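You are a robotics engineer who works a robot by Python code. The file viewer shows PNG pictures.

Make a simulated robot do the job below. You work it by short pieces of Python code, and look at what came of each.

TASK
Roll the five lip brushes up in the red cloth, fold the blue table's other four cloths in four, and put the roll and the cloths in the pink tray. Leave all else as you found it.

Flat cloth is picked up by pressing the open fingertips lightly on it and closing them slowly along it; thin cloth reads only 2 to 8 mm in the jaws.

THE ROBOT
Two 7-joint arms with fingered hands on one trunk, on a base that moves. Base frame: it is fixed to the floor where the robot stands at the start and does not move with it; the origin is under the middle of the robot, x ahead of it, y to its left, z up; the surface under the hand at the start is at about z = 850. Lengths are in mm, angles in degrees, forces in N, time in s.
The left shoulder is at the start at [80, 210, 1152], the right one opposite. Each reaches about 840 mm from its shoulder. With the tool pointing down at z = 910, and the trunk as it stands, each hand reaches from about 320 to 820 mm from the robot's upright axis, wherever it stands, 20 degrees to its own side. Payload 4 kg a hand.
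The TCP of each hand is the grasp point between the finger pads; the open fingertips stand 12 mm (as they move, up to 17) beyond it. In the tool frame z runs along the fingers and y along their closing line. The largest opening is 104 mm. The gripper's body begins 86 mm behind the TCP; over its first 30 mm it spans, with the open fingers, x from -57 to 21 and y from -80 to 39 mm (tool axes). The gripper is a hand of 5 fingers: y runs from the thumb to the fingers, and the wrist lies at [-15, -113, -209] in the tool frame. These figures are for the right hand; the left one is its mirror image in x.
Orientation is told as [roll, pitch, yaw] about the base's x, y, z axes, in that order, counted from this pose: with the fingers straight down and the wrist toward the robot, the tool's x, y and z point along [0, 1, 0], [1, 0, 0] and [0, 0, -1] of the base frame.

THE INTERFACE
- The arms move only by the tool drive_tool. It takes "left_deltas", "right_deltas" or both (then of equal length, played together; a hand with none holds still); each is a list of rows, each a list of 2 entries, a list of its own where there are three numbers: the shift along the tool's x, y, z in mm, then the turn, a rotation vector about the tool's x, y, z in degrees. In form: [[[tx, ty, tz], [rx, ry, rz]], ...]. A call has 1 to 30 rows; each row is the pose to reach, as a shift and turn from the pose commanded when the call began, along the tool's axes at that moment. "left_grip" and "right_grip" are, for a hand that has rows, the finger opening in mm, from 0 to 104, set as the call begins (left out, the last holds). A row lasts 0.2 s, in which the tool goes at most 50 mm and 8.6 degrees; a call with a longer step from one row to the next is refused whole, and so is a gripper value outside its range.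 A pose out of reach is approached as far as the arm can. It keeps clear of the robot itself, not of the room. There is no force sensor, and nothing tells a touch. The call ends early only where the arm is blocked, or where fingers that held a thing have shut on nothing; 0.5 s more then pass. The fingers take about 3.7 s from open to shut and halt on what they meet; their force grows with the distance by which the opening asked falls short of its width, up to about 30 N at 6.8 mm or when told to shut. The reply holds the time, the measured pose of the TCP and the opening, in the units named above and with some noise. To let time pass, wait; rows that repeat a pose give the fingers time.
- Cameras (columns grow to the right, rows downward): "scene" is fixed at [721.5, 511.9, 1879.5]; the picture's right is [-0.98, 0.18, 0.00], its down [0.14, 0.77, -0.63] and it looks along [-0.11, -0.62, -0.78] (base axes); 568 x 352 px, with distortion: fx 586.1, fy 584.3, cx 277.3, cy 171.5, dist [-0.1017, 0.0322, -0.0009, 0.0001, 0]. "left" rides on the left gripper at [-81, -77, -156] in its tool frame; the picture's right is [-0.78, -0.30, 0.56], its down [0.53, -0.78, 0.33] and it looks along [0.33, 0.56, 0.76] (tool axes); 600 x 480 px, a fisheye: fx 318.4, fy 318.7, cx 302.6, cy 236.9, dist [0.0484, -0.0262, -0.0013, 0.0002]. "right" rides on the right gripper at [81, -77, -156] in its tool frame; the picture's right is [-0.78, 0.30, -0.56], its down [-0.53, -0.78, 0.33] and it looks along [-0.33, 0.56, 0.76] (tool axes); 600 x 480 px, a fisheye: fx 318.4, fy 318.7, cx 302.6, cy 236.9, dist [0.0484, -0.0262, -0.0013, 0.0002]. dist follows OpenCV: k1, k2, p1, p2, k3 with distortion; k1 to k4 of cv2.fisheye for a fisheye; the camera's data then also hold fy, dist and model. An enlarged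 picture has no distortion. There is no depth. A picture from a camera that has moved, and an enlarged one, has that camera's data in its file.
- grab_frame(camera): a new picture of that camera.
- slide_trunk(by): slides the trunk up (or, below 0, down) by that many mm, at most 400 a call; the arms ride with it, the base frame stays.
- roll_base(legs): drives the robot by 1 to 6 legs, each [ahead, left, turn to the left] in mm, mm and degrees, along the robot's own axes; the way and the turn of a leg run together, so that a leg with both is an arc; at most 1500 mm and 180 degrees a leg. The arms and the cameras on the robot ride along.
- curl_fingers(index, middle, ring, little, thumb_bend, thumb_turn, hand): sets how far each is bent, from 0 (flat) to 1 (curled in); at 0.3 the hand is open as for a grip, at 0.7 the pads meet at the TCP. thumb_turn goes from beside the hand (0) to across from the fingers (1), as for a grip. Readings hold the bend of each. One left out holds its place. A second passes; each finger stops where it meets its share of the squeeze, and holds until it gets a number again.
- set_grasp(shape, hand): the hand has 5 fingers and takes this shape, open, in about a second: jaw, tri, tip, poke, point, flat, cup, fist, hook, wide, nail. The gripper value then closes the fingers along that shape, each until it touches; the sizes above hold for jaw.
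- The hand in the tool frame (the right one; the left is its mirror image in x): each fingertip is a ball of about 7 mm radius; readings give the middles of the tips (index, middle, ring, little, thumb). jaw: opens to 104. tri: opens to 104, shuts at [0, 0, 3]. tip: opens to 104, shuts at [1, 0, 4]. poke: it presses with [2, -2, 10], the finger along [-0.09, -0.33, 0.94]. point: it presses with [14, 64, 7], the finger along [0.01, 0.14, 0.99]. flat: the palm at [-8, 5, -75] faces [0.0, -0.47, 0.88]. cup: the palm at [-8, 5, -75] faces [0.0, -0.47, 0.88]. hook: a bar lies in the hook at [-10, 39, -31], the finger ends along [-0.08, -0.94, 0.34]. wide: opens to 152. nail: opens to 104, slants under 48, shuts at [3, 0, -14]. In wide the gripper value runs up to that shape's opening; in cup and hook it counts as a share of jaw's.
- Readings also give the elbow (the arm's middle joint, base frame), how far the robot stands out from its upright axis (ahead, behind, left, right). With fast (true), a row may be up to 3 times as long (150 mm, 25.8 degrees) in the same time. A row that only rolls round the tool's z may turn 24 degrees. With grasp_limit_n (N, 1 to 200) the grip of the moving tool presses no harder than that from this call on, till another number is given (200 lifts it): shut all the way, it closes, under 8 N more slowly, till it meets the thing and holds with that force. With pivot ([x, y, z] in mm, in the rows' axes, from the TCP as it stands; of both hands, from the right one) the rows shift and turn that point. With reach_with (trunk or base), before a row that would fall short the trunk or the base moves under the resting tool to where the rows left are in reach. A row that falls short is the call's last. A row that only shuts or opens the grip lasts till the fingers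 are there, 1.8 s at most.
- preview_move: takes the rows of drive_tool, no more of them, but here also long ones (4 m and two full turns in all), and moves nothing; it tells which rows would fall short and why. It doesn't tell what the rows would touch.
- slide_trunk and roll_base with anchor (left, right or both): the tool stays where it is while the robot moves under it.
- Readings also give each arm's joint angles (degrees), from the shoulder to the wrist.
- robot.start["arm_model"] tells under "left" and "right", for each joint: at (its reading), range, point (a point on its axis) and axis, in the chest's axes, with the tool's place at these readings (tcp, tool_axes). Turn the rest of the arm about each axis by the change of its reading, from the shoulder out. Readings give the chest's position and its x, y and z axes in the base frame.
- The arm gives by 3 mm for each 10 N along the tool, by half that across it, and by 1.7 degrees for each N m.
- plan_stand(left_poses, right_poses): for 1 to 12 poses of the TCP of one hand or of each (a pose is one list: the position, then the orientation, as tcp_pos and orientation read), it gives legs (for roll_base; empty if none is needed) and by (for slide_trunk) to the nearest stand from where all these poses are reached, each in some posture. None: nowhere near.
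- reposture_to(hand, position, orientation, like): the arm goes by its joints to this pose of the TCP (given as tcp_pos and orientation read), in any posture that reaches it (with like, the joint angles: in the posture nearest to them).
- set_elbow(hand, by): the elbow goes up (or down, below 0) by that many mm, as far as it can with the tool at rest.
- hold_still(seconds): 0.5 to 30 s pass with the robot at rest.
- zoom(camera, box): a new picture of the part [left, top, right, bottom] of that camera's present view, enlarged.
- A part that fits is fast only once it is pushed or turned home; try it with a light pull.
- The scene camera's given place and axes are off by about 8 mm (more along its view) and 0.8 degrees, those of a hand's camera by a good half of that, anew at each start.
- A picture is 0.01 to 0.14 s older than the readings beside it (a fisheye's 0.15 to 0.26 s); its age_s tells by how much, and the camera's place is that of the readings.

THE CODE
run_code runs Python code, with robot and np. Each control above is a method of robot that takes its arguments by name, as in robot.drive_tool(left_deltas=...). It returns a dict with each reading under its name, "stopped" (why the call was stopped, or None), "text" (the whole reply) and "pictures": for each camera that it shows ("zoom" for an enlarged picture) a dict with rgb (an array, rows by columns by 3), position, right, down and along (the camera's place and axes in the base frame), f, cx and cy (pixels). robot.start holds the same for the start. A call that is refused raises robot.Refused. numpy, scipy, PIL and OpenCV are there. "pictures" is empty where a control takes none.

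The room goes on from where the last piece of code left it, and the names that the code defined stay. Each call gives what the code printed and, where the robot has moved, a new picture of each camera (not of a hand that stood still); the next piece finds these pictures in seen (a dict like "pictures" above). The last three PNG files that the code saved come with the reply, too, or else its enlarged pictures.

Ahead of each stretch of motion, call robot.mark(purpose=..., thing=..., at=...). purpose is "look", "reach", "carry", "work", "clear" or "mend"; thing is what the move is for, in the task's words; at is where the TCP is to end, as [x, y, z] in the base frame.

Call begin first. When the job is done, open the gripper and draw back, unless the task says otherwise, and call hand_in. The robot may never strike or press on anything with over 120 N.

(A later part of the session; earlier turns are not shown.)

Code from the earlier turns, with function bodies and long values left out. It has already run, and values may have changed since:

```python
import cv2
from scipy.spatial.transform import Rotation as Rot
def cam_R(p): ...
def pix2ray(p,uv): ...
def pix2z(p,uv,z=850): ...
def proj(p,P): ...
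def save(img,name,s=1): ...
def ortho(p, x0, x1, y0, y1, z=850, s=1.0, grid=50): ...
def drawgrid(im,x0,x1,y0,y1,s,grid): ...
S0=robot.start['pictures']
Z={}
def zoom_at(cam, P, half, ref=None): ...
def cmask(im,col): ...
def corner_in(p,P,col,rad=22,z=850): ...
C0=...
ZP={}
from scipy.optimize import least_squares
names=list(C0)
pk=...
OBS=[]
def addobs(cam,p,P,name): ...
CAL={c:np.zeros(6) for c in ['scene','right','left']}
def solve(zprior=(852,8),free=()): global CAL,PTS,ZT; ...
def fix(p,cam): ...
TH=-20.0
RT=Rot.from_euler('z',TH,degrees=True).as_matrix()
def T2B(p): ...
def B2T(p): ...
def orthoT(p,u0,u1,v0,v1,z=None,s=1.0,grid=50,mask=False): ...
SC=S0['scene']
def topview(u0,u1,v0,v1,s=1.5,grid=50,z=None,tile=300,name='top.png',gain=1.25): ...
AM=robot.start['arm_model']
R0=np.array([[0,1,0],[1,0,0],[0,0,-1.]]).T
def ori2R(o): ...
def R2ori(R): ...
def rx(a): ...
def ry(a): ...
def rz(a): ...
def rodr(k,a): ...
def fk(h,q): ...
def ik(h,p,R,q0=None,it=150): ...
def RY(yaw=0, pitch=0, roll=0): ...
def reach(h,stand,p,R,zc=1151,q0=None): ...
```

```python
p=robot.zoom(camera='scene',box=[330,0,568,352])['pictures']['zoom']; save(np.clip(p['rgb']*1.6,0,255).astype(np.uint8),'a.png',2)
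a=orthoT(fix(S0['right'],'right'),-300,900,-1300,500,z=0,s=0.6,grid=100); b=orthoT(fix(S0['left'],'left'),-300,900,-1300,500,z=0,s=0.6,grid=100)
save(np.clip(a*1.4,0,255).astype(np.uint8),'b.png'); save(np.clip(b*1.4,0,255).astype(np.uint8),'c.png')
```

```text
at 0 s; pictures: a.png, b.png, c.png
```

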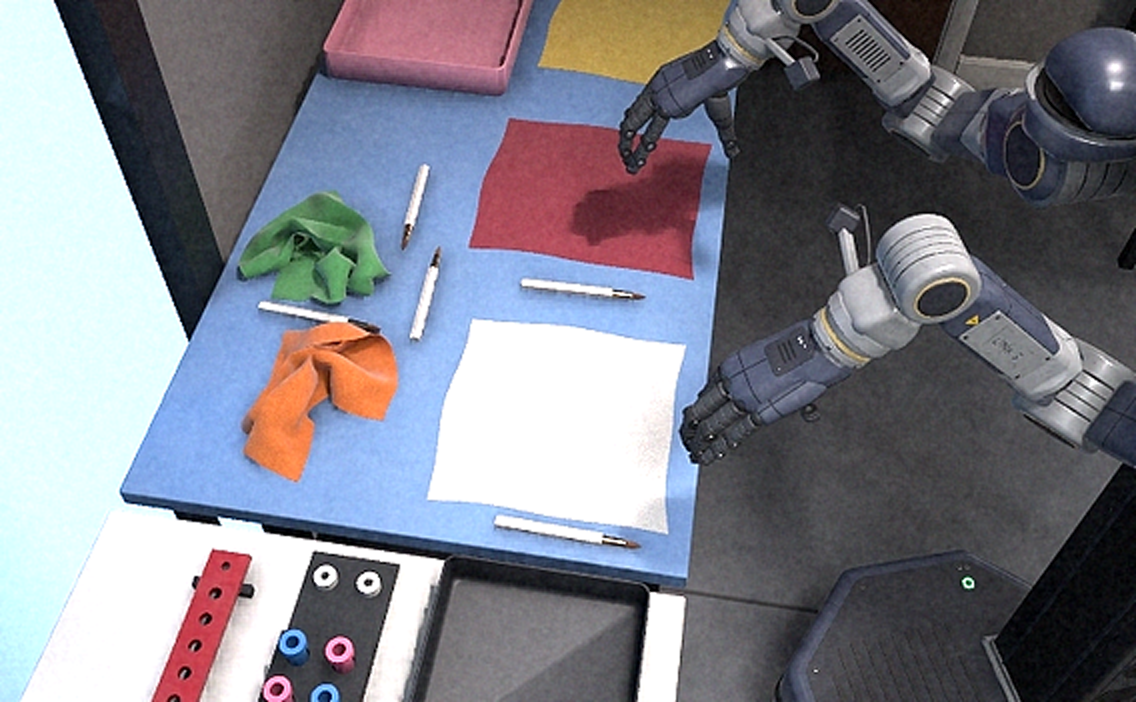

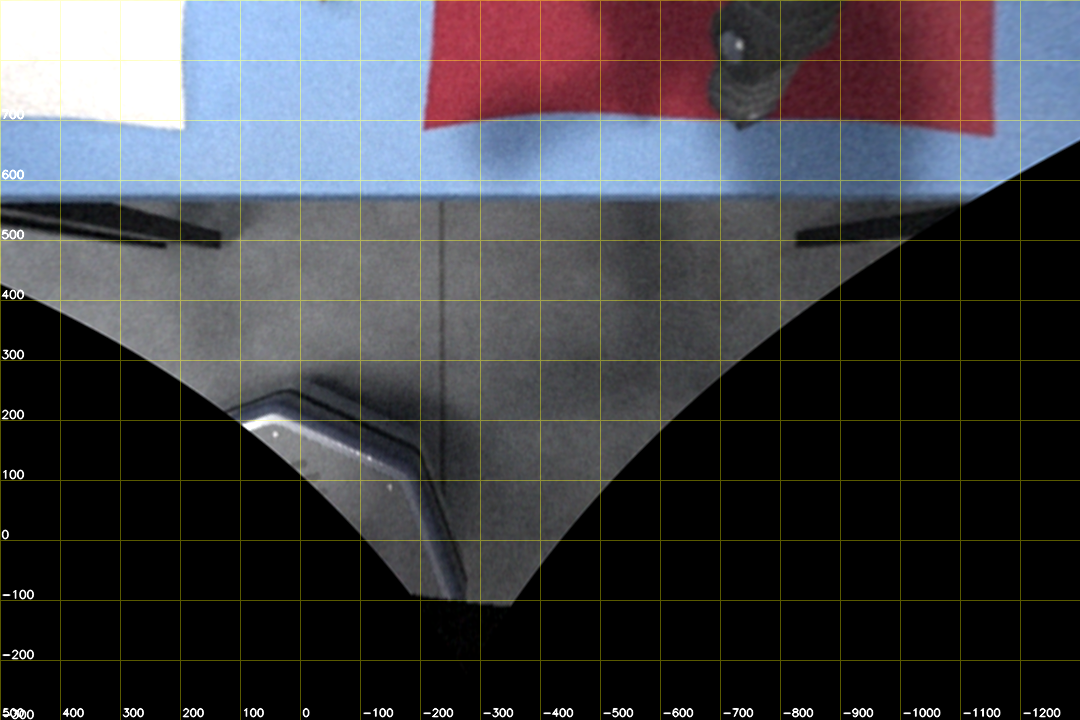

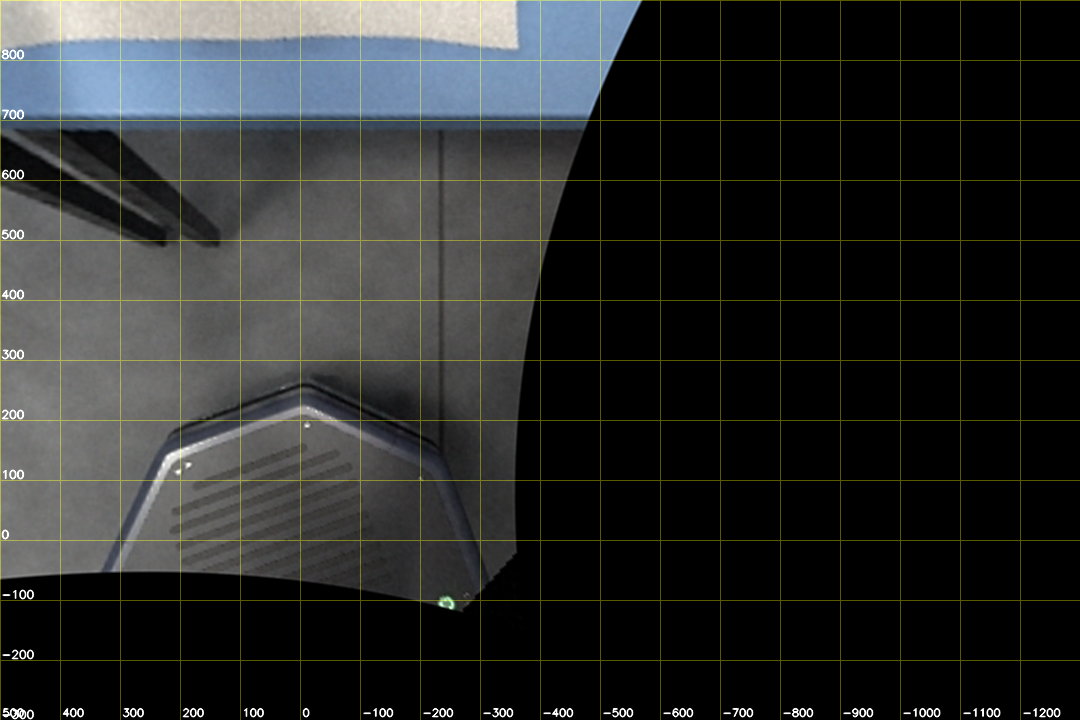

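```python
ST={}   # last readings
CMD={}  # commanded pose per hand, table axes
def upd(r,sync=()):
    ST.clear(); ST.update({k:v for k,v in r.items() if k not in('pictures',)})
    for h in sync: CMD[h]=meas(h)
def meas(h,r=None):
    r=ST if r is None else r
    return B2T(r[h+'_tcp_pos']),RT.T@ori2R(r[h+'_orientation'])
def tips(h):
    p,R=meas(h); return p+np.array(ST[h+'_fingertips'])@R.T
def ang(Ra,Rb): return np.degrees(np.linalg.norm(Rot.from_matrix(Ra.T@Rb).as_rotvec()))
def ypr(R): return Rot.from_matrix(R@R0.T).as_euler('ZYX',degrees=True)
def show(hs=('left','right')):
    for h in hs:
        p,R=meas(h); print(h,'uvz',p.round(1),'ypr',ypr(R).round(1),'err',(p-CMD[h][0]).round(1),'w',ST[h+'_gripper_width'],'q',np.round(ST[h+'_joint angles']).astype(int),'elb',B2T(ST[h+'_elbow']).round(0))
    print('t',ST['t'],'stopped',ST['stopped'])
def plan(W,v=45,w=7.8,sm=0.45,start=None):
    # W: hand -> list of (pos,R); v: mm a row, one number or one for each leg
    hs=list(W); n=len(W[hs[0]]); v=[v]*n if np.isscalar(v) else v
    P={h:[(start or CMD)[h]]+[(np.array(a,float),b) for a,b in W[h]] for h in hs}
    d=[max([max(np.linalg.norm(P[h][i+1][0]-P[h][i][0])/v[i],ang(P[h][i][1],P[h][i+1][1])/w) for h in hs]+[1e-3]) for i in range(n)]
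    T=np.r_[0,np.cumsum(d)]; pad=2*sm; N=max(1,int(np.ceil(T[-1]+pad)))
    T=T*(N-pad)/T[-1]+pad/2
    ks=np.linspace(-1,1,21)*pad/2; kw=np.cos(np.linspace(-1,1,21)*1.2); kw/=kw.sum()
    out={}
    from scipy.spatial.transform import Slerp
    for h in hs:
        ps=np.array([a for a,b in P[h]]); sl=Slerp(T,Rot.from_matrix(np.array([b for a,b in P[h]]))); o=[]
        for k in range(1,N+1):
            ts=np.clip(k+ks,T[0],T[-1]); p=np.array([np.interp(ts,T,ps[:,j])@kw for j in range(3)])
            o.append((p,sl(ts).mean(weights=kw).as_matrix()))
        o[-1]=P[h][-1]; out[h]=o
    return out
def rows_of(h,seq):
    p0,R0_=CMD[h]
    return [[(R0_.T@(p-p0)).round(3).tolist(),np.degrees(Rot.from_matrix(R0_.T@R).as_rotvec()).round(3).tolist()] for p,R in seq]
LAST={}
def play(S,grip=None,**kw):
    n=len(next(iter(S.values()))); r=None
    k=int(np.ceil(n/30)); cuts=np.linspace(0,n,k+1).astype(int)
    for a,b in zip(cuts[:-1],cuts[1:]):
        args={h+'_deltas':rows_of(h,S[h][a:b]) for h in S}
        if grip and a==0:
            for h,g in grip.items(): args[h+'_grip']=g
        r=robot.drive_tool(**args,**kw); upd(r)
        for h in S: CMD[h]=S[h][b-1]
        LAST.update(r.get('pictures') or {})
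        if r['stopped']:
            print('STOPPED',r['stopped']); print(r['text'][:600])
            for h in S: CMD[h]=meas(h)
            raise RuntimeError('stopped')
    return r
def go(left=None,right=None,v=45,lg=None,rg=None,sm=0.45,w=7.8,**kw):
    W={h:x for h,x in (('left',left),('right',right)) if x is not None}
    g={h:x for h,x in (('left',lg),('right',rg)) if x is not None}
    return play(plan(W,v,w=w,sm=sm),g,**kw)
def prev(left=None,right=None,v=45):
    W={h:x for h,x in (('left',left),('right',right)) if x is not None}
    r=robot.preview_move(**{h+'_deltas':rows_of(h,[(np.array(a,float),b) for a,b in W[h]]) for h in W}); print(r['text'][:900])
def mark(purpose,thing,at): robot.mark(purpose=purpose,thing=thing,at=[round(float(x),1) for x in T2B(at)])
def stand():
    x,y,hd=ST['robot x, y, heading']; return (*B2T([x,y,0])[:2].round(1),round(hd-TH,1))
def base_to(u,v,hd=0,**kw):
    x,y,h0=ST['robot x, y, heading']; d=T2B([u,v,0])-np.array([x,y,0]); phi=hd+TH-h0; a=np.radians(phi)
    s=1 if abs(a)<1e-6 else np.sin(a/2)/(a/2); l=rz(-(h0+phi/2))@d/s
    r=robot.roll_base(legs=[[round(l[0],1),round(l[1],1),round(phi,2)]],**kw); upd(r,('left','right')); LAST.update(r.get('pictures') or {}); print('stand',stand(),r['stopped']); return r
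upd(robot.start,('left','right')); show(); print(stand())
for st in [(150,-250),(180,-250),(180,-300)]:
    print('stand',st)
    for h,p,R,n in [('left',(595,158,852),RY(-90,0,15),'B1'),('left',(632,-170,852),RY(-90,0,15),'B2'),('right',(632,-170,852),RY(90,0,0),'B2'),('left',(807,-135,852),RY(0),'B3'),('right',(860,-295,852),RY(0),'B4'),('left',(935,-80,852),RY(-93,0,25),'B5'),('right',(935,-80,852),RY(87,0,-30),'B5'),('left',(600,-345,852),RY(0,0,25),'put'),('left',(600,-345,852),RY(0,0,0),'put'),('right',(600,-345,852),RY(0,0,-30),'put'),('left',(510,-240,852),RY(-10),'c'),('right',(510,-455,852),RY(10),'c')]:
        q,e,pts=reach(h,st,p,R); print('  ',n,h,round(e,1),q.round(0),pts[3].round(0),pts[5].round(0))
```

```text
left uvz [419.6  86.2 991. ] ypr [20.   0.   0.1] err [0. 0. 0.] w 103.7 q [-82  59  46 102 -62 -97   4] elb [107.  -4. 986.]
right uvz [ 519.5 -272.4  993.6] ypr [20.1  0.1  0. ] err [0. 0. 0.] w 103.7 q [ 88  59 -49 109  66 -98  -1] elb [ 227. -409.  987.]
t 0.0 stopped None
(np.float64(-3.2), np.float64(-0.4), 20.0)
stand (150, -250)
   B1 left 10.7 [   7.   82.   99.   72.  -67. -113. -170.] [ 530.  -23. 1114.] [ 566.  270. 1059.]
   B2 left 0.1 [ -41.   39.   54.   96.    9. -112.  -99.] [ 356. -169.  910.] [ 592.  -57. 1058.]
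   B2 right 0.0 [ 11.  61. -68.  73.  78. -71. -39.] [ 482. -527.  998.] [ 647. -284. 1061.]
   B3 left 0.0 [-39.  59.  59.  67. -39. -66. -16.] [ 416. -209.  986.] [ 694. -120. 1061.]
   B4 right 0.0 [  3.  69. -62.  43.  34. -62.  39.] [ 508. -492. 1038.] [ 746. -310. 1061.]
   B5 left 32.8 [   5.   78.   42.    4.    2.  -64. -121.] [ 523.  -27. 1076.] [ 818.   25. 1046.]
   B5 right 57.8 [-23.  77. -46.   4.  78. -31. -90.] [ 503. -356. 1069.] [ 763. -212. 1028.]
   put left 0.0 [-80.  50.  44.  69. -73. -87.  24.] [ 256. -256.  946.] [ 487. -420. 1048.]
   put left 0.0 [-83.  42.  51.  90. -50. -81.  22.] [ 240. -231.  921.] [ 487. -330. 1061.]
   put right 0.0 [  16.   66.  -95.  102.   24. -112.   69.] [ 491. -554. 1032.] [ 486. -253. 1041.]
   c left 0.0 [-105.   18.   68.  122.  -30.  -91.   12.] [ 192. -117.  864.] [ 401. -205. 1061.]
   c right 0.1 [ 100.   36. -107.  135.   27.  -82.   18.] [ 183. -632.  912.] [ 401. -489. 1061.]
stand (180, -250)
   B1 left 26.8 [   6.   83.  100.   75.  -70. -113. -170.] [ 561.  -25. 1118.] [ 582.  269. 1060.]
   B2 left 0.1 [ -39.   30.   47.  103.   18. -113.  -91.] [ 360. -137.  884.] [ 592.  -57. 1058.]
   B2 right 0.0 [ 14.  58. -70.  81.  75. -71. -34.] [ 502. -537.  989.] [ 647. -284. 1061.]
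   B3 left 0.0 [-44.  55.  61.  76. -37. -69. -18.] [ 424. -218.  972.] [ 694. -120. 1061.]
   B4 right 0.0 [  8.  66. -64.  55.  31. -67.  44.] [ 528. -513. 1023.] [ 746. -310. 1061.]
   B5 left 12.7 [   6.   78.   42.    4.    3.  -69. -121.] [ 553.  -23. 1077.] [ 847.   33. 1048.]
   B5 right 36.2 [-24.  77. -46.   4.  77. -35. -88.] [ 532. -352. 1071.] [ 791. -204. 1032.]
   put left 0.0 [-85.  47.  44.  74. -72. -90.  25.] [ 268. -247.  935.] [ 487. -420. 1048.]
   put left 0.0 [-87.  38.  49.  94. -49. -84.  26.] [ 255. -214.  908.] [ 487. -330. 1061.]
   put right 0.1 [  14.   75. -104.  107.   36. -111.   83.] [ 541. -546. 1082.] [ 486. -253. 1041.]
   c left 0.0 [-89.   6.  40. 126. -26. -99.  27.] [250. -53. 851.] [ 401. -205. 1061.]
   c right 0.0 [ 105.   47. -116.  140.   27.  -75.   27.] [ 187. -671.  954.] [ 401. -489. 1061.]
stand (180, -300)
   B1 left 23.0 [  17.   84.  100.   63.  -72. -113. -170.] [ 553.  -17. 1122.] [ 578.  276. 1058.]
   B2 left 0.0 [ -10.   24.   19.  103.   34. -113.  -86.] [ 365. -113.  869.] [ 592.  -57. 1058.]
   B2 right 0.0 [  5.  61. -68.  74.  74. -68. -31.] [ 518. -548.  998.] [ 647. -284. 1061.]
   B3 left 0.0 [-39.  55.  62.  78. -34. -71. -25.] [ 439. -253.  973.] [ 694. -120. 1061.]
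   B4 right 0.0 [ -0.  68. -64.  48.  31. -67.  47.] [ 538. -525. 1033.] [ 746. -310. 1061.]
   B5 left 18.0 [  10.   79.   42.    4.    3.  -71. -124.] [ 551.  -50. 1077.] [ 840.   29. 1048.]
   B5 right 54.8 [-28.  77. -48.   4.  76. -30. -83.] [ 524. -384. 1070.] [ 771. -217. 1028.]
   put left 0.0 [-86.  40.  45.  85. -69. -91.  18.] [ 262. -272.  913.] [ 487. -420. 1048.]
   put left 0.0 [-88.  33.  53. 103. -44. -86.  19.] [ 253. -243.  894.] [ 487. -330. 1061.]
   put right 0.0 [   3.   77. -103.  100.   41. -111.   86.] [ 554. -542. 1090.] [ 486. -253. 1041.]
   c left 0.0 [-105.   -6.   62.  133.  -15.  -98.   28.] [256. -43. 854.] [ 401. -205. 1061.]
   c right 0.1 [  91.   39. -118.  140.   15.  -85.   37.] [ 241. -705.  926.] [ 401. -489. 1061.]
at 0 s; pictures: none, as the robot has not moved
```

```python
Z['bt']=fix(robot.zoom(camera='scene',box=[200,240,360,352])['pictures']['zoom'],'scene'); save(np.clip(Z['bt']['rgb']*1.5,0,255).astype(np.uint8),'a.png',2)
Z['bl']=fix(robot.zoom(camera='left',box=[160,110,360,320])['pictures']['zoom'],'left'); save(np.clip(Z['bl']['rgb']*1.5,0,255).astype(np.uint8),'b.png',1.5)
print(Z['bt']['rgb'].shape,Z['bl']['rgb'].shape)
```

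```text
(351, 568, 3) (600, 600, 3)
at 0 s; pictures: a.png, b.png
```

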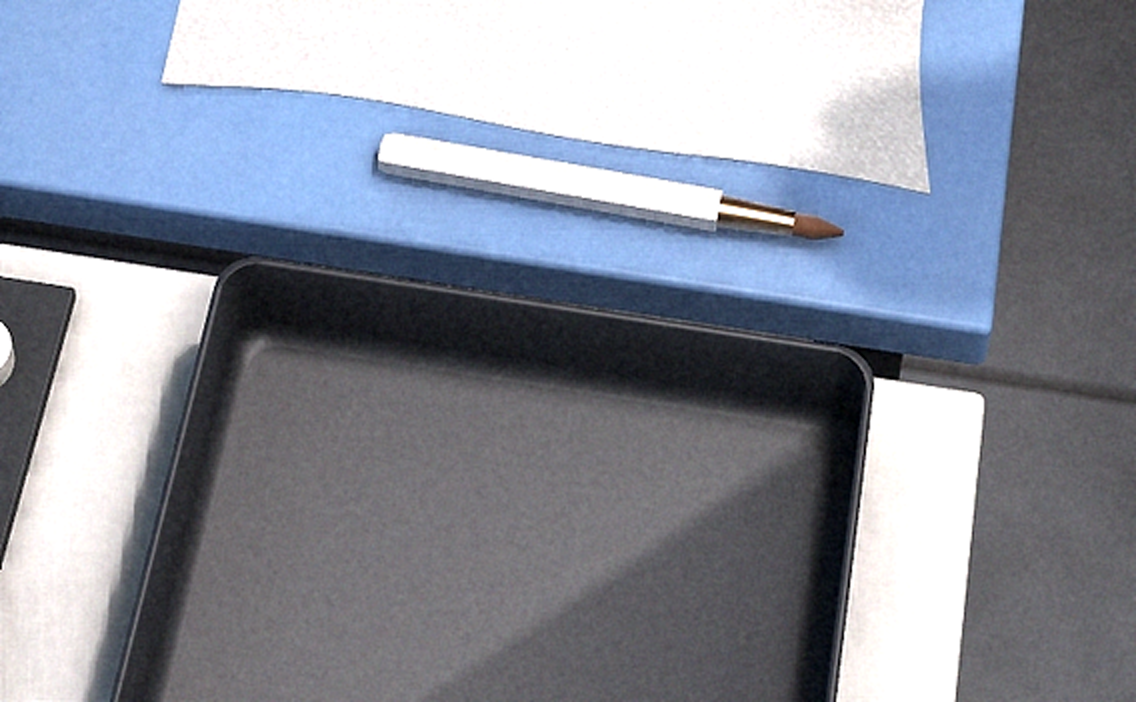

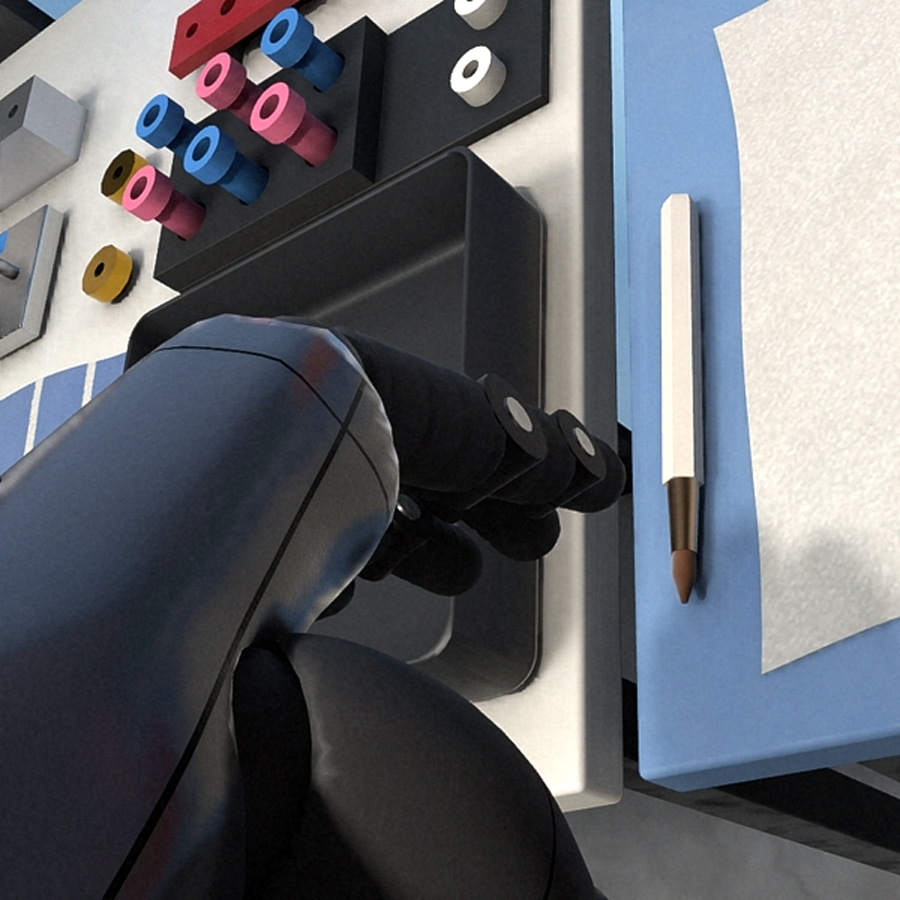

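```python
def tri(*obs):
    A=np.zeros((3,3)); b=np.zeros(3); L=[]
    for p,uv in obs:
        d=pix2ray(p,[uv])[0]; M=np.eye(3)-np.outer(d,d); A+=M; b+=M@p['position']; L.append((M,p['position']))
    X=np.linalg.solve(A,b); return B2T(X).round(1),[round(float(np.linalg.norm(M@(X-o))),1) for M,o in L]
print('rim',tri((Z['bt'],(232/2,265/2)),(Z['bl'],(463/1.5,149/1.5))))
print('tip',tri((Z['bt'],(843/2,234/2)),(Z['bl'],(685/1.5,603/1.5))))
def reach(h,stand,p,R,zc=1151,q0=None):
    Rb=rz(stand[2] if len(stand)>2 else 0); o=np.array([stand[0],stand[1],zc])+Rb@[4,0,0]
    q,e,pts=ik(h,Rb.T@(np.array(p,float)-o),Rb.T@R,q0); return q,e,pts@Rb.T+o
for st in [(-3,0,20),(-3,0,0),(100,-100,0),(215,-200,0)]:
    print('stand',st)
    for h,p,R,n in [('left',(595,158,852),RY(-90),'B1'),('left',(595,158,852),RY(90),'B1'),('right',(595,158,852),RY(90),'B1'),('right',(632,-170,852),RY(90,0,0),'B2'),('left',(632,-170,852),RY(-90,0,0),'B2'),('left',(935,-80,852),RY(-93,0,25),'B5')]:
        q,e,pts=reach(h,st,p,R); print('  ',n,h,ypr(R).round(),round(e,1),q.round(0),pts[3].round(0),pts[5].round(0))
raw=topview(480,1030,-390,200,s=2,z=ZT+6.5,name=None,tile=200)
def brush_axis(raw,u1,v1,s,a,b,halfw=16):
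    # white handle between rough ends a,b (u,v): returns butt/neck ends of its middle line, and its width
    im=cv2.GaussianBlur(raw,(0,0),0.8).astype(float); m=((im[...,2]-im[...,0])/(im.sum(-1)+1)<0.045)&(im.sum(-1)>200)&(im[...,1]>0.8*im[...,0])&(im[...,1]<1.15*im[...,0])
    r,c=np.nonzero(m); P=np.c_[u1-r/s,v1-c/s]; a,b=np.array(a,float),np.array(b,float); d=(b-a)/np.linalg.norm(b-a); n=np.array([-d[1],d[0]])
    t=(P-a)@d; w=(P-a)@n; k=(abs(w)<halfw)&(t>-10)&(t<np.linalg.norm(b-a)+4); t,w=t[k],w[k]
    ts=np.arange(15,100,5); mid=[(np.percentile(w[abs(t-x)<2.5],2)+np.percentile(w[abs(t-x)<2.5],98))/2 for x in ts]; wd=[np.ptp(w[abs(t-x)<2.5]) for x in ts]
    f=np.polyfit(ts,mid,1); t0,t1=np.percentile(t,[0.3,99.7])
    A=a+d*t0+n*np.polyval(f,t0); B=a+d*t1+n*np.polyval(f,t1)
    return A.round(1),B.round(1),round(np.median(wd),1),round(np.degrees(np.arctan2(*(B-A)[::-1])),1)
save(drawgrid(raw,480,1030,-390,200,2,50),'top.png')
for n,a,b in [('B1',(663,159),(552,160)),('B2',(697,-169),(585,-171)),('B3',(803,-60),(808,-179)),('B4',(862,-357),(856,-245)),('B5',(1000,-82),(890,-77))]:
    print(n,brush_axis(raw,1030,200,2,a,b,13))
```

```text
rim (array([693.4, 225.8, 887.8]), [0.3, 0.3])
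tip (array([510.8, 161.8, 848. ]), [0.2, 0.2])
stand (-3, 0, 20)
   B1 left [-90.   0.   0.] 11.7 [-17.  80.  45.   4.  -7. -85. -99.] [ 295.  227. 1086.] [ 592.  270. 1063.]
   B1 left [90.  0.  0.] 9.6 [-39.  80.  43.   4. -78. -92. 107.] [ 274.  120. 1085.] [ 566.   49. 1063.]
   B1 right [90.  0.  0.] 0.0 [ 19.  65. -61.  53.  80. -70. -48.] [ 415. -180. 1018.] [ 610.   44. 1061.]
   B2 right [90.  0.  0.] 0.0 [ 55.  65. -59.  52.  89. -90. -81.] [ 354. -337. 1018.] [ 647. -284. 1061.]
   B2 left [-90.   0.   0.] 75.9 [-46.  79.  47.   4.  -9. -55. -78.] [ 258.   85. 1083.] [ 538.  -20. 1056.]
   B5 left [-93.   0.  25.] 233.2 [ -37.   77.   44.    4.    3.  -25. -113.] [ 273.  127. 1069.] [ 565.   66. 1030.]
stand (-3, 0, 0)
   B1 left [-90.   0.   0.] 0.0 [ -11.   66.   50.   44.   -9. -108. -104.] [ 340.  148. 1015.] [ 610.  271. 1061.]
   B1 left [90.  0.  0.] 0.0 [-39.  67.  60.  46. -90. -93.  87.] [ 282.   28. 1027.] [ 580.   45. 1061.]
   B1 right [90.  0.  0.] 0.2 [-21.  78. -55.  10.  88. -68. -69.] [ 357. -118. 1080.] [ 610.   44. 1061.]
   B2 right [90.  0.  0.] 0.1 [ 17.  74. -57.  23.  91. -87. -90.] [ 347. -310. 1062.] [ 647. -284. 1061.]
   B2 left [-90.   0.   0.] 24.0 [-27.  80.  47.   4. -11. -65. -75.] [ 333.   65. 1085.] [ 612.  -44. 1061.]
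   B5 left [-93.   0.  25.] 166.0 [ -16.   76.   50.    4.    3.  -32. -119.] [ 353.  119. 1068.] [ 646.   69. 1024.]
stand (100, -100, 0)
   B1 left [-90.   0.   0.] 0.0 [ -16.   80.   95.   71.  -61. -113. -144.] [ 462.   13. 1101.] [ 610.  271. 1061.]
   B1 left [90.  0.  0.] 0.0 [-50.  55.  69.  86. -86. -88.  62.] [323. -86. 974.] [ 580.   45. 1061.]
   B1 right [90.  0.  0.] 0.0 [-24.  72. -61.  34.  80. -61. -42.] [ 447. -208. 1049.] [ 610.   44. 1061.]
   B2 right [90.  0.  0.] 0.0 [ 29.  62. -66.  68.  86. -80. -60.] [ 402. -448. 1003.] [ 647. -284. 1061.]
   B2 left [-90.   0.   0.] 0.0 [-43.  59.  52.  59.  -6. -99. -83.] [356. -71. 988.] [ 647.  -57. 1061.]
   B5 left [-93.   0.  25.] 70.0 [  -9.   78.   44.    4.    0.  -48. -113.] [ 467.   53. 1073.] [ 765.   34. 1039.]
stand (215, -200, 0)
   B1 left [-90.   0.   0.] 7.1 [  -3.   85.  103.   84.  -82. -113. -170.] [ 595.  -21. 1130.] [ 617.  270. 1061.]
   B1 left [90.  0.  0.] 0.0 [-53.  43.  79. 113. -72. -85.  40.] [ 404. -160.  929.] [ 580.   45. 1061.]
   B1 right [90.  0.  0.] 0.0 [-39.  72. -63.  37.  72. -56. -23.] [ 528. -245. 1050.] [ 610.   44. 1061.]
   B2 right [90.  0.  0.] 0.0 [ 26.  54. -73.  93.  73. -74. -34.] [ 502. -530.  969.] [ 647. -284. 1061.]
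   B2 left [-90.   0.   0.] 0.0 [ -19.   28.   10.   97.   35. -113.  -63.] [412. -31. 876.] [ 647.  -56. 1061.]
   B5 left [-93.   0.  25.] 0.0 [  -6.   71.   44.   24.    1.  -78. -117.] [ 573.  -30. 1040.] [ 866.   37. 1048.]
B1 (array([662.5, 156.4]), array([548.5, 159.8]), np.float64(12.0), np.float64(178.3))
B2 (array([ 696.5, -171.6]), array([ 581.6, -173.1]), np.float64(16.1), np.float64(-179.3))
B3 (array([803.4, -63.8]), array([ 808. , -181.8]), np.float64(13.1), np.float64(-87.8))
B4 (array([ 862. , -356.5]), array([ 855.9, -241.8]), np.float64(12.6), np.float64(93.1))
B5 (array([999.9, -85.7]), array([888.2, -76.8]), np.float64(11.4), np.float64(175.4))
at 0 s; pictures: top.png
```

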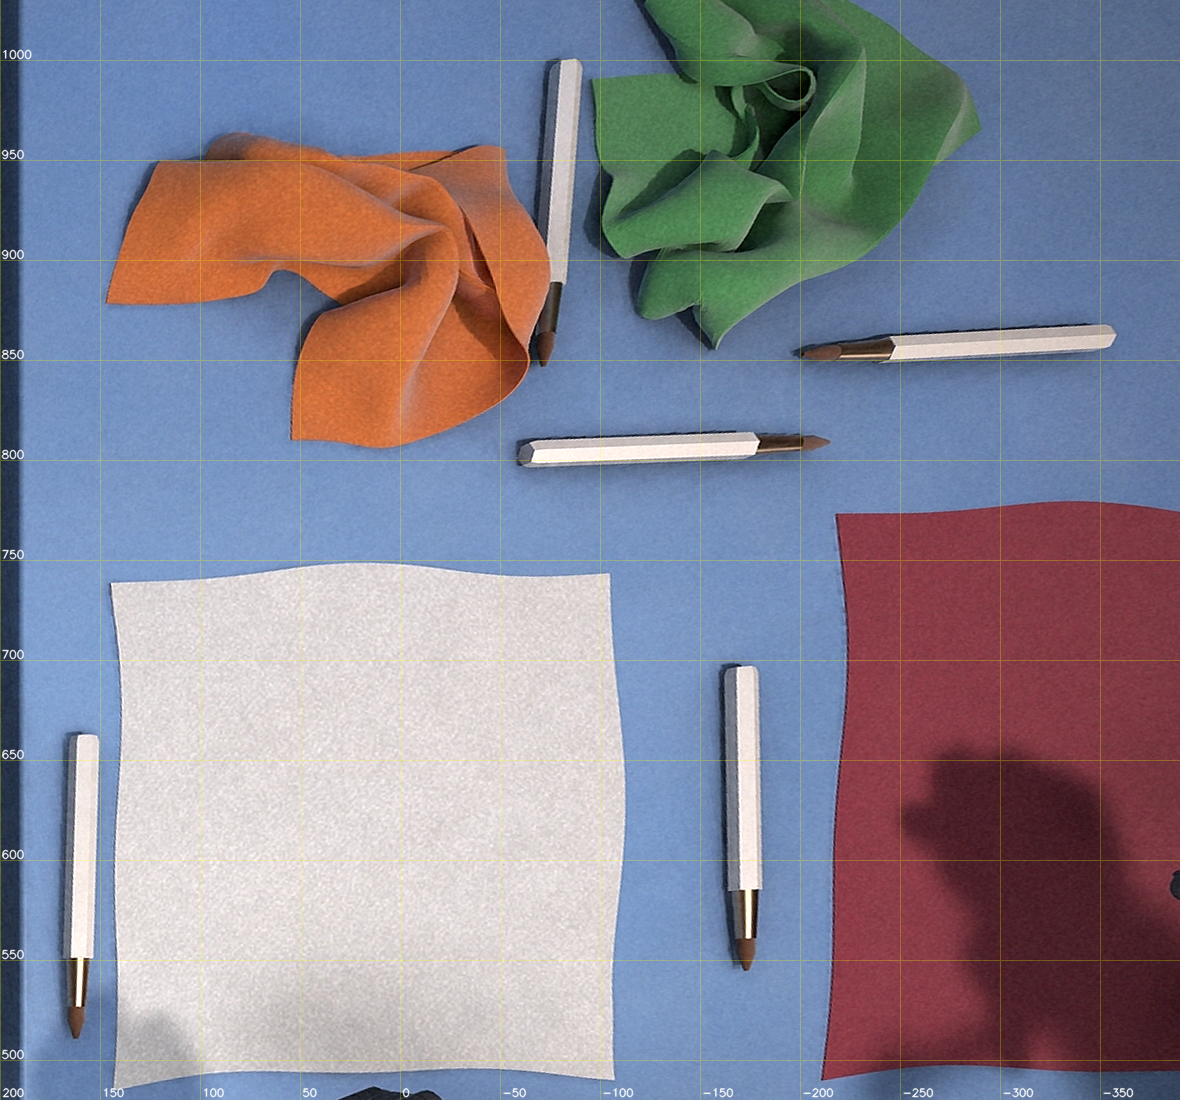

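```python
def shape(h,s):
    r=robot.set_grasp(shape=s,hand=h); upd(r); return r
mark('reach','the two near lip brushes',(595,159,900))
base_to(35,-25,0); show()
shape('left','nail'); shape('right','nail')
print(ST['left_fingertips'],ST['right_fingertips'])
L=[((595,156,905),RY(-92))]; R=[((629,-169,905),RY(90.5))]
prev(L,R)
```

```text
stand (np.float64(38.5), np.float64(-28.3), 0.0) None
left uvz [462.  -87.2 990.9] ypr [-0.   0.1  0.2] err [0. 0. 0.] w 103.7 q [-82  59  46 102 -62 -97   4] elb [137. -65. 986.]
right uvz [ 433.1 -458.1  993.4] ypr [0.1 0.2 0.1] err [0. 0. 0.] w 103.7 q [ 88  59 -49 109  66 -98  -1] elb [ 111. -486.  987.]
t 1.9 stopped None
[[0.0, 57.9, 2.0], [8.6, -3.5, -47.1], [25.3, -7.4, -54.7], [36.1, -8.1, -62.6], [-0.6, -60.3, 2.1]] [[-0.4, 58.1, 2.5], [-9.2, -3.1, -42.5], [-25.0, -7.7, -49.9], [-36.5, -9.2, -54.4], [0.0, -59.5, 2.3]]
every row is in reach
left fingertips at the last pose, as now bent (base frame): [[590.0, -109.0, 903.0], [622.0, -55.0, 952.0], [638.0, -58.0, 960.0], [648.0, -61.0, 967.0], [634.0, 0.0, 903.0]]
right fingertips at the last pose, as now bent (base frame): [[552.0, -318.0, 904.0], [540.0, -378.0, 953.0], [554.0, -387.0, 961.0], [564.0, -392.0, 968.0], [513.0, -429.0, 904.0]]
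at 5 s; pictures: scene, right, left
```

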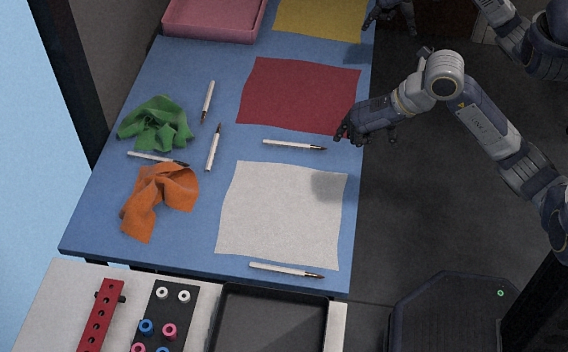

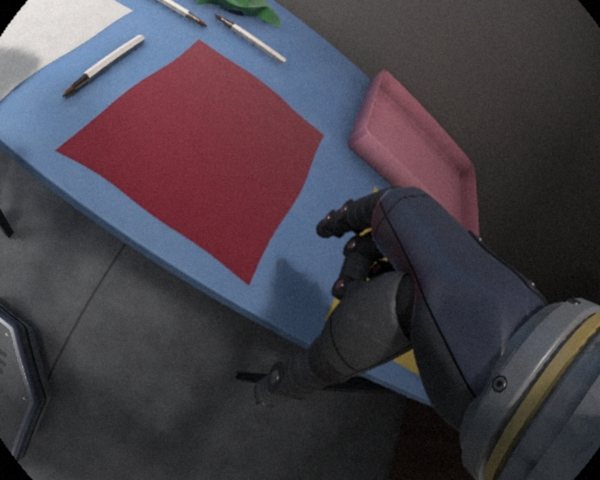

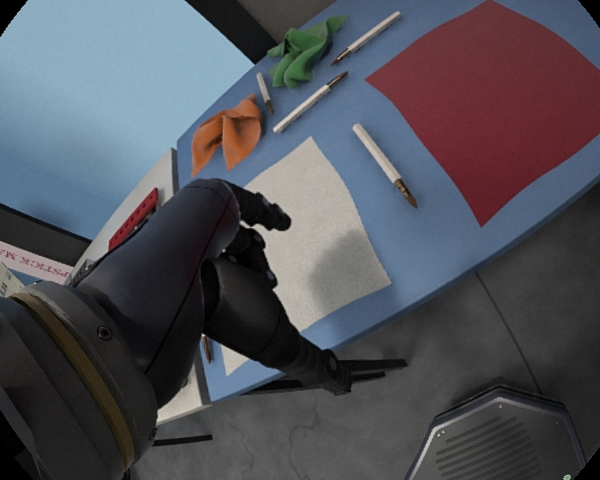

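```python
def find_corner(p,Pt,col,sg,R=22):
    s=4; im,ok=orthoT(p,Pt[0]-R,Pt[0]+R,Pt[1]-R,Pt[1]+R,z=Pt[2],s=s,mask=True)
    if ok.mean()<0.97: return None,im
    f=cv2.GaussianBlur(im,(0,0),1.5).astype(float); q=(f[...,0]-f[...,2])/(f.sum(-1)+1)
    N=q.shape[0]; at=lambda du,dv:(int((R-du)*s),int((R-dv)*s))
    r,c=at(-sg[0]*14,-sg[1]*14); qi=q[r-4:r+4,c-4:c+4].mean(); r,c=at(sg[0]*12,sg[1]*12); qo=q[r-4:r+4,c-4:c+4].mean()
    if qi-qo<0.06 or qo>-0.07: return None,im
    lin=f[...,0]-f[...,2]*((f[...,0][r,c]+1)/(f[...,2][r,c]+1))
    r2,c2=at(-sg[0]*14,-sg[1]*14); m=(lin>0.5*lin[r2-4:r2+4,c2-4:c2+4].mean()).astype(np.uint8)
    cs,_=cv2.findContours(m,cv2.RETR_EXTERNAL,cv2.CHAIN_APPROX_NONE); c=max(cs,key=len)[:,0,:].astype(float)
    c=c[(c.min(1)>1)&(c.max(1)<N-2)]; P=np.c_[Pt[0]+R-c[:,1]/s,Pt[1]+R-c[:,0]/s]
    if len(P)<40: return None,im
    k=P[np.argmax(P@np.array(sg))]; d=(k-P)*np.array(sg); dist=np.linalg.norm(d,axis=1)
    A=P[(dist>2)&(dist<13)&(d[:,0]>d[:,1])]; B=P[(dist>2)&(dist<13)&(d[:,0]<d[:,1])]
    if len(A)<15 or len(B)<15: return None,im
    fa=np.polyfit(A[:,0],A[:,1],1); fb=np.polyfit(B[:,1],B[:,0],1)
    if np.std(np.polyval(fa,A[:,0])-A[:,1])>0.35 or np.std(np.polyval(fb,B[:,1])-B[:,0])>0.35 or abs(fa[0])>0.35 or abs(fb[0])>0.35: return None,im
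    X=np.linalg.solve([[-fa[0],1],[1,-fb[0]]],[fa[1],fb[1]])
    return np.r_[X,Pt[2]],im
def calib_add(cams,only=None):
    for cam in cams:
        ref=robot.grab_frame(camera=cam)['pictures'][cam]; rf=fix(ref,cam); H,W=ref['rgb'].shape[:2]
        for n in list(PTS):
            if only and not any(n.startswith(o) for o in only): continue
            P=PTS[n]; uv=proj(rf,P)[0]
            if not(15<uv[0]<W-15 and 15<uv[1]<H-15): continue
            Pt=B2T(P); sg=(1 if n[2]=='f' else -1,1 if n[3]=='l' else -1)
            try: pz=zoom_at(cam,T2B([Pt+[a,b,0] for a in(-25,25) for b in(-25,25)]),6,ref=rf)
            except Exception as e: continue
            pf=fix(pz,cam); X,im=find_corner(pf,Pt,None,sg)
            if X is None: continue
            d=cam_R(pf)@(T2B(X)-pf['position']); OBS.append((cam,np.array(pz['position'],float),cam_R(pz),d/np.linalg.norm(d),n)); print(cam,n,(X-Pt)[:2].round(1),end='; ')
    print()
calib_add(['left','right','scene']); solve()
save(np.zeros((8,8,3),np.uint8),'none.png')
```

```text
left r_fl [-1.1  0.5]; left r_nl [-0.6  0.4]; left w_fr [-1.1  0.6]; left w_nl [-0.7 -0.2]; left w_nr [-0.2  0.7]; right r_fl [-1.3 -0.3]; right r_fr [-1.3  0.6]; right r_nl [-0.4 -0.3]; right r_nr [-0.3  0.7]; scene r_fl [ 0.2 -0.2]; scene r_fr [-0.2  0.1]; scene r_nr [0.2 0.5]; scene w_fl [ 0.  -0.6]; scene w_fr [-0.   0.1]; scene w_nl [-0.4  0.6]; scene w_nr [-0.  -0.1]; scene y_fl [ 0.  -0.4]; 
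scene [-6.23  1.43  5.05 -0.1  -0.03 -0.02] [3.5  3.27 5.16 0.12 0.14 0.15]
right [-1.49 -2.71 -0.58  0.26 -0.02 -0.51] [1.86 1.64 2.35 0.14 0.14 0.13]
left [ 0.85  1.15 -5.81  0.08  0.32  0.32] [1.81 1.7  2.21 0.15 0.15 0.14]
z 844.4 2.8 cost 10.549860323966616 n 38
at 19 s; pictures: none.png
```

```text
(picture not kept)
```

```python
mark('reach','the two near lip brushes',(595,156,885))
go([((585,140,930),RY(-80)),((595,156,885),RY(-92))],[((615,-195,930),RY(80)),((629,-169,885),RY(90.5))],lg=26,rg=26,v=[32,20])
show(); print(ST['left_fingertips'],ST['right_fingertips']); print(tips('left')[[0,4]].round(1),tips('right')[[0,4]].round(1))
calib_add(['left','right']); solve()
def handzoom(h,P=None,half=60,name=None,gain=1.3,s=1.3):
    ref=fix(robot.grab_frame(camera=h)['pictures'][h],h)
    P=[meas(h)[0]] if P is None else P
    p=fix(zoom_at(h,T2B(P),half,ref=ref),h)
    if name: save(np.clip(p['rgb']*gain,0,255).astype(np.uint8),name,s)
    return p
pl=handzoom('left',[(510,160,850),(665,160,850),(595,156,900)],30,'a.png'); pr=handzoom('right',[(545,-170,850),(700,-170,850),(629,-169,900)],30,'b.png')
save(np.hstack([orthoT(pl,500,680,110,210,z=ZT+6.5,s=4,grid=10),orthoT(pr,530,710,-220,-120,z=ZT+6.5,s=4,grid=10)]),'c.png')
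```

```text
left uvz [594.8 156.9 885.9] ypr [-92.   -0.4   0. ] err [-0.2  0.9  0.9] w 26.2 q [ -20   80   85   59  -49 -112 -125] elb [ 389.   67. 1098.]
right uvz [ 628.3 -167.9  885.7] ypr [90.3 -0.2  0. ] err [-0.7  1.1  0.7] w 26.4 q [ 26  70 -57  50  89 -89 -73] elb [ 360. -371. 1036.]
t 23.1 stopped None
[[-3.2, 20.0, -13.4], [8.6, -3.5, -47.1], [25.3, -7.4, -54.7], [36.1, -8.1, -62.6], [-2.2, -21.3, -15.0]] [[1.5, 20.0, -14.0], [-8.8, -2.4, -47.7], [-24.9, -7.1, -54.6], [-37.3, -7.0, -61.7], [3.1, -20.9, -15.2]]
[[590.9 137.1 899.4]
 [593.4 178.4 900.8]] [[ 626.7 -148.   899.8]
 [ 625.3 -188.9  900.8]]
left r_fl [-3.4 -5.9]; left r_nl [-4.3 -6.5]; left w_nl [-4.5 -5. ]; left w_nr [-4.3 -7.2]; right r_fl [-2.6  4. ]; right r_nl [-3.9  4. ]; right w_fl [-1.6  9.5]; right w_nl [-4.2  6.8]; right w_nr [-4.   5.1]; 
scene [-3.65  0.43 10.95 -0.09  0.08  0.03] [2.69 2.77 2.78 0.11 0.11 0.09]
right [-2.38 -0.53 -2.92  0.24 -0.18 -0.38] [1.4  0.94 1.75 0.09 0.1  0.07]
left [ 1.    3.21 -8.11  0.06  0.36  0.43] [1.4  1.   1.75 0.1  0.1  0.07]
z 846.8 2.27 cost 18.284555960682507 n 47
at 23 s; pictures: scene, right, left, a.png, b.png, c.png
```

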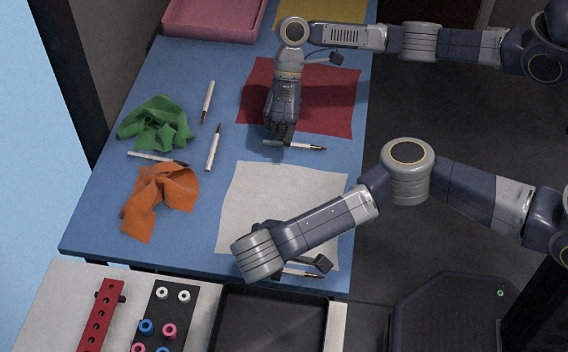

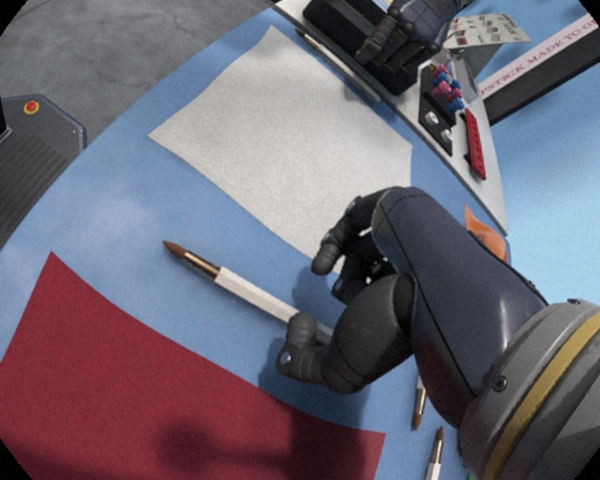

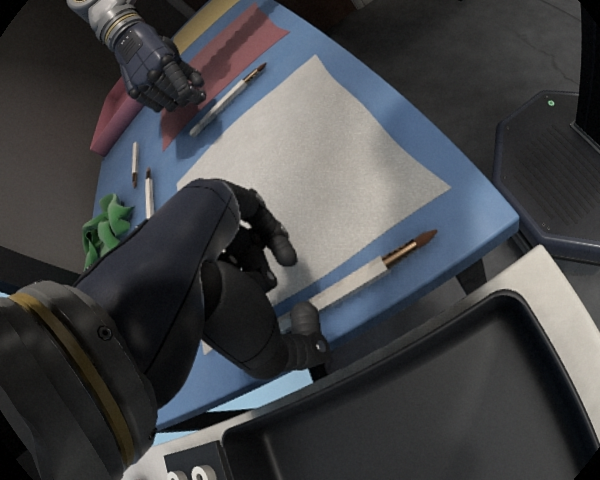

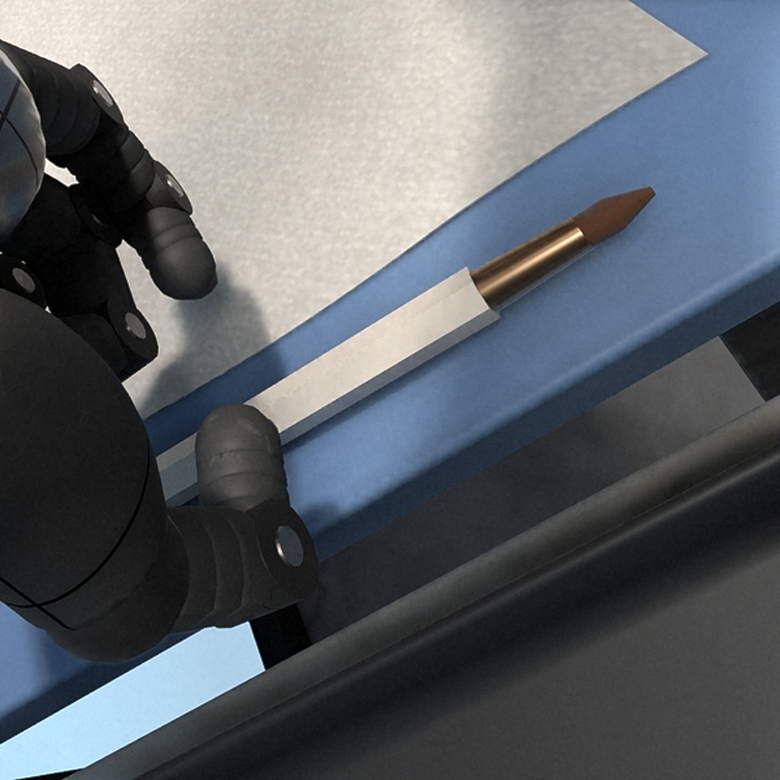

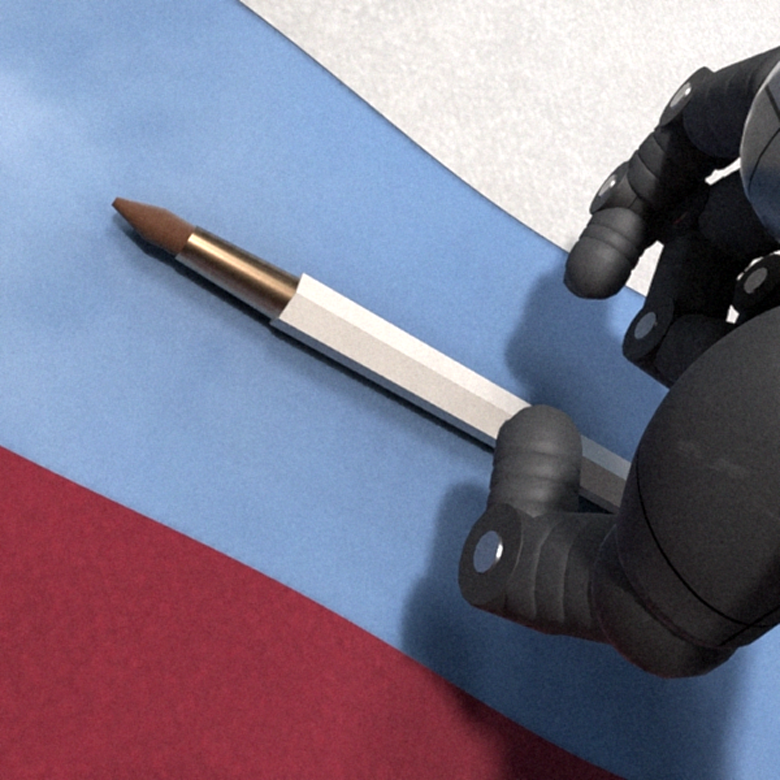

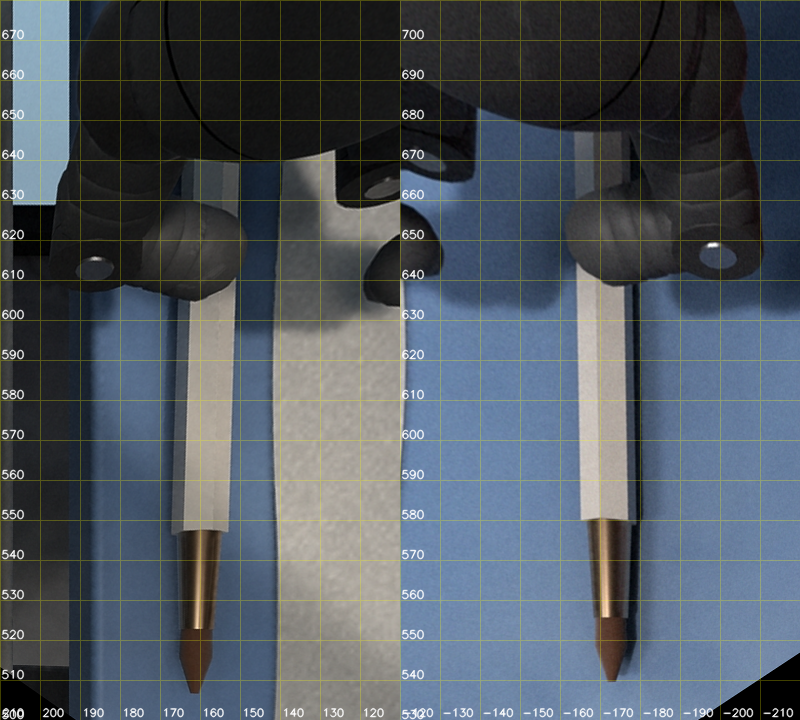

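```python
def overlay_tips(h,p,idx=(0,4),sc=2):
    im=cv2.resize(np.clip(p['rgb']*2.0,0,255).astype(np.uint8),None,fx=sc,fy=sc,interpolation=cv2.INTER_CUBIC)
    for i in idx:
        P=T2B(tips(h)[i]); d=P-p['position']; d/=np.linalg.norm(d); a=np.cross(d,[0,0,1.]); a/=np.linalg.norm(a); b=np.cross(d,a)
        C=[P+7*(np.cos(t)*a+np.sin(t)*b) for t in np.linspace(0,6.283,30)]
        for q in proj(p,C): cv2.circle(im,tuple(((q+0.5)*sc-0.5).round().astype(int).tolist()),1,(0,255,0),-1)
    return im
ims=[]
for h in('left','right'):
    p=handzoom(h,list(tips(h)[[0,4]]),25); ims.append(overlay_tips(h,p,sc=1.3))
save(np.hstack(ims),'a.png')
```

```text
at 23 s; pictures: a.png
```

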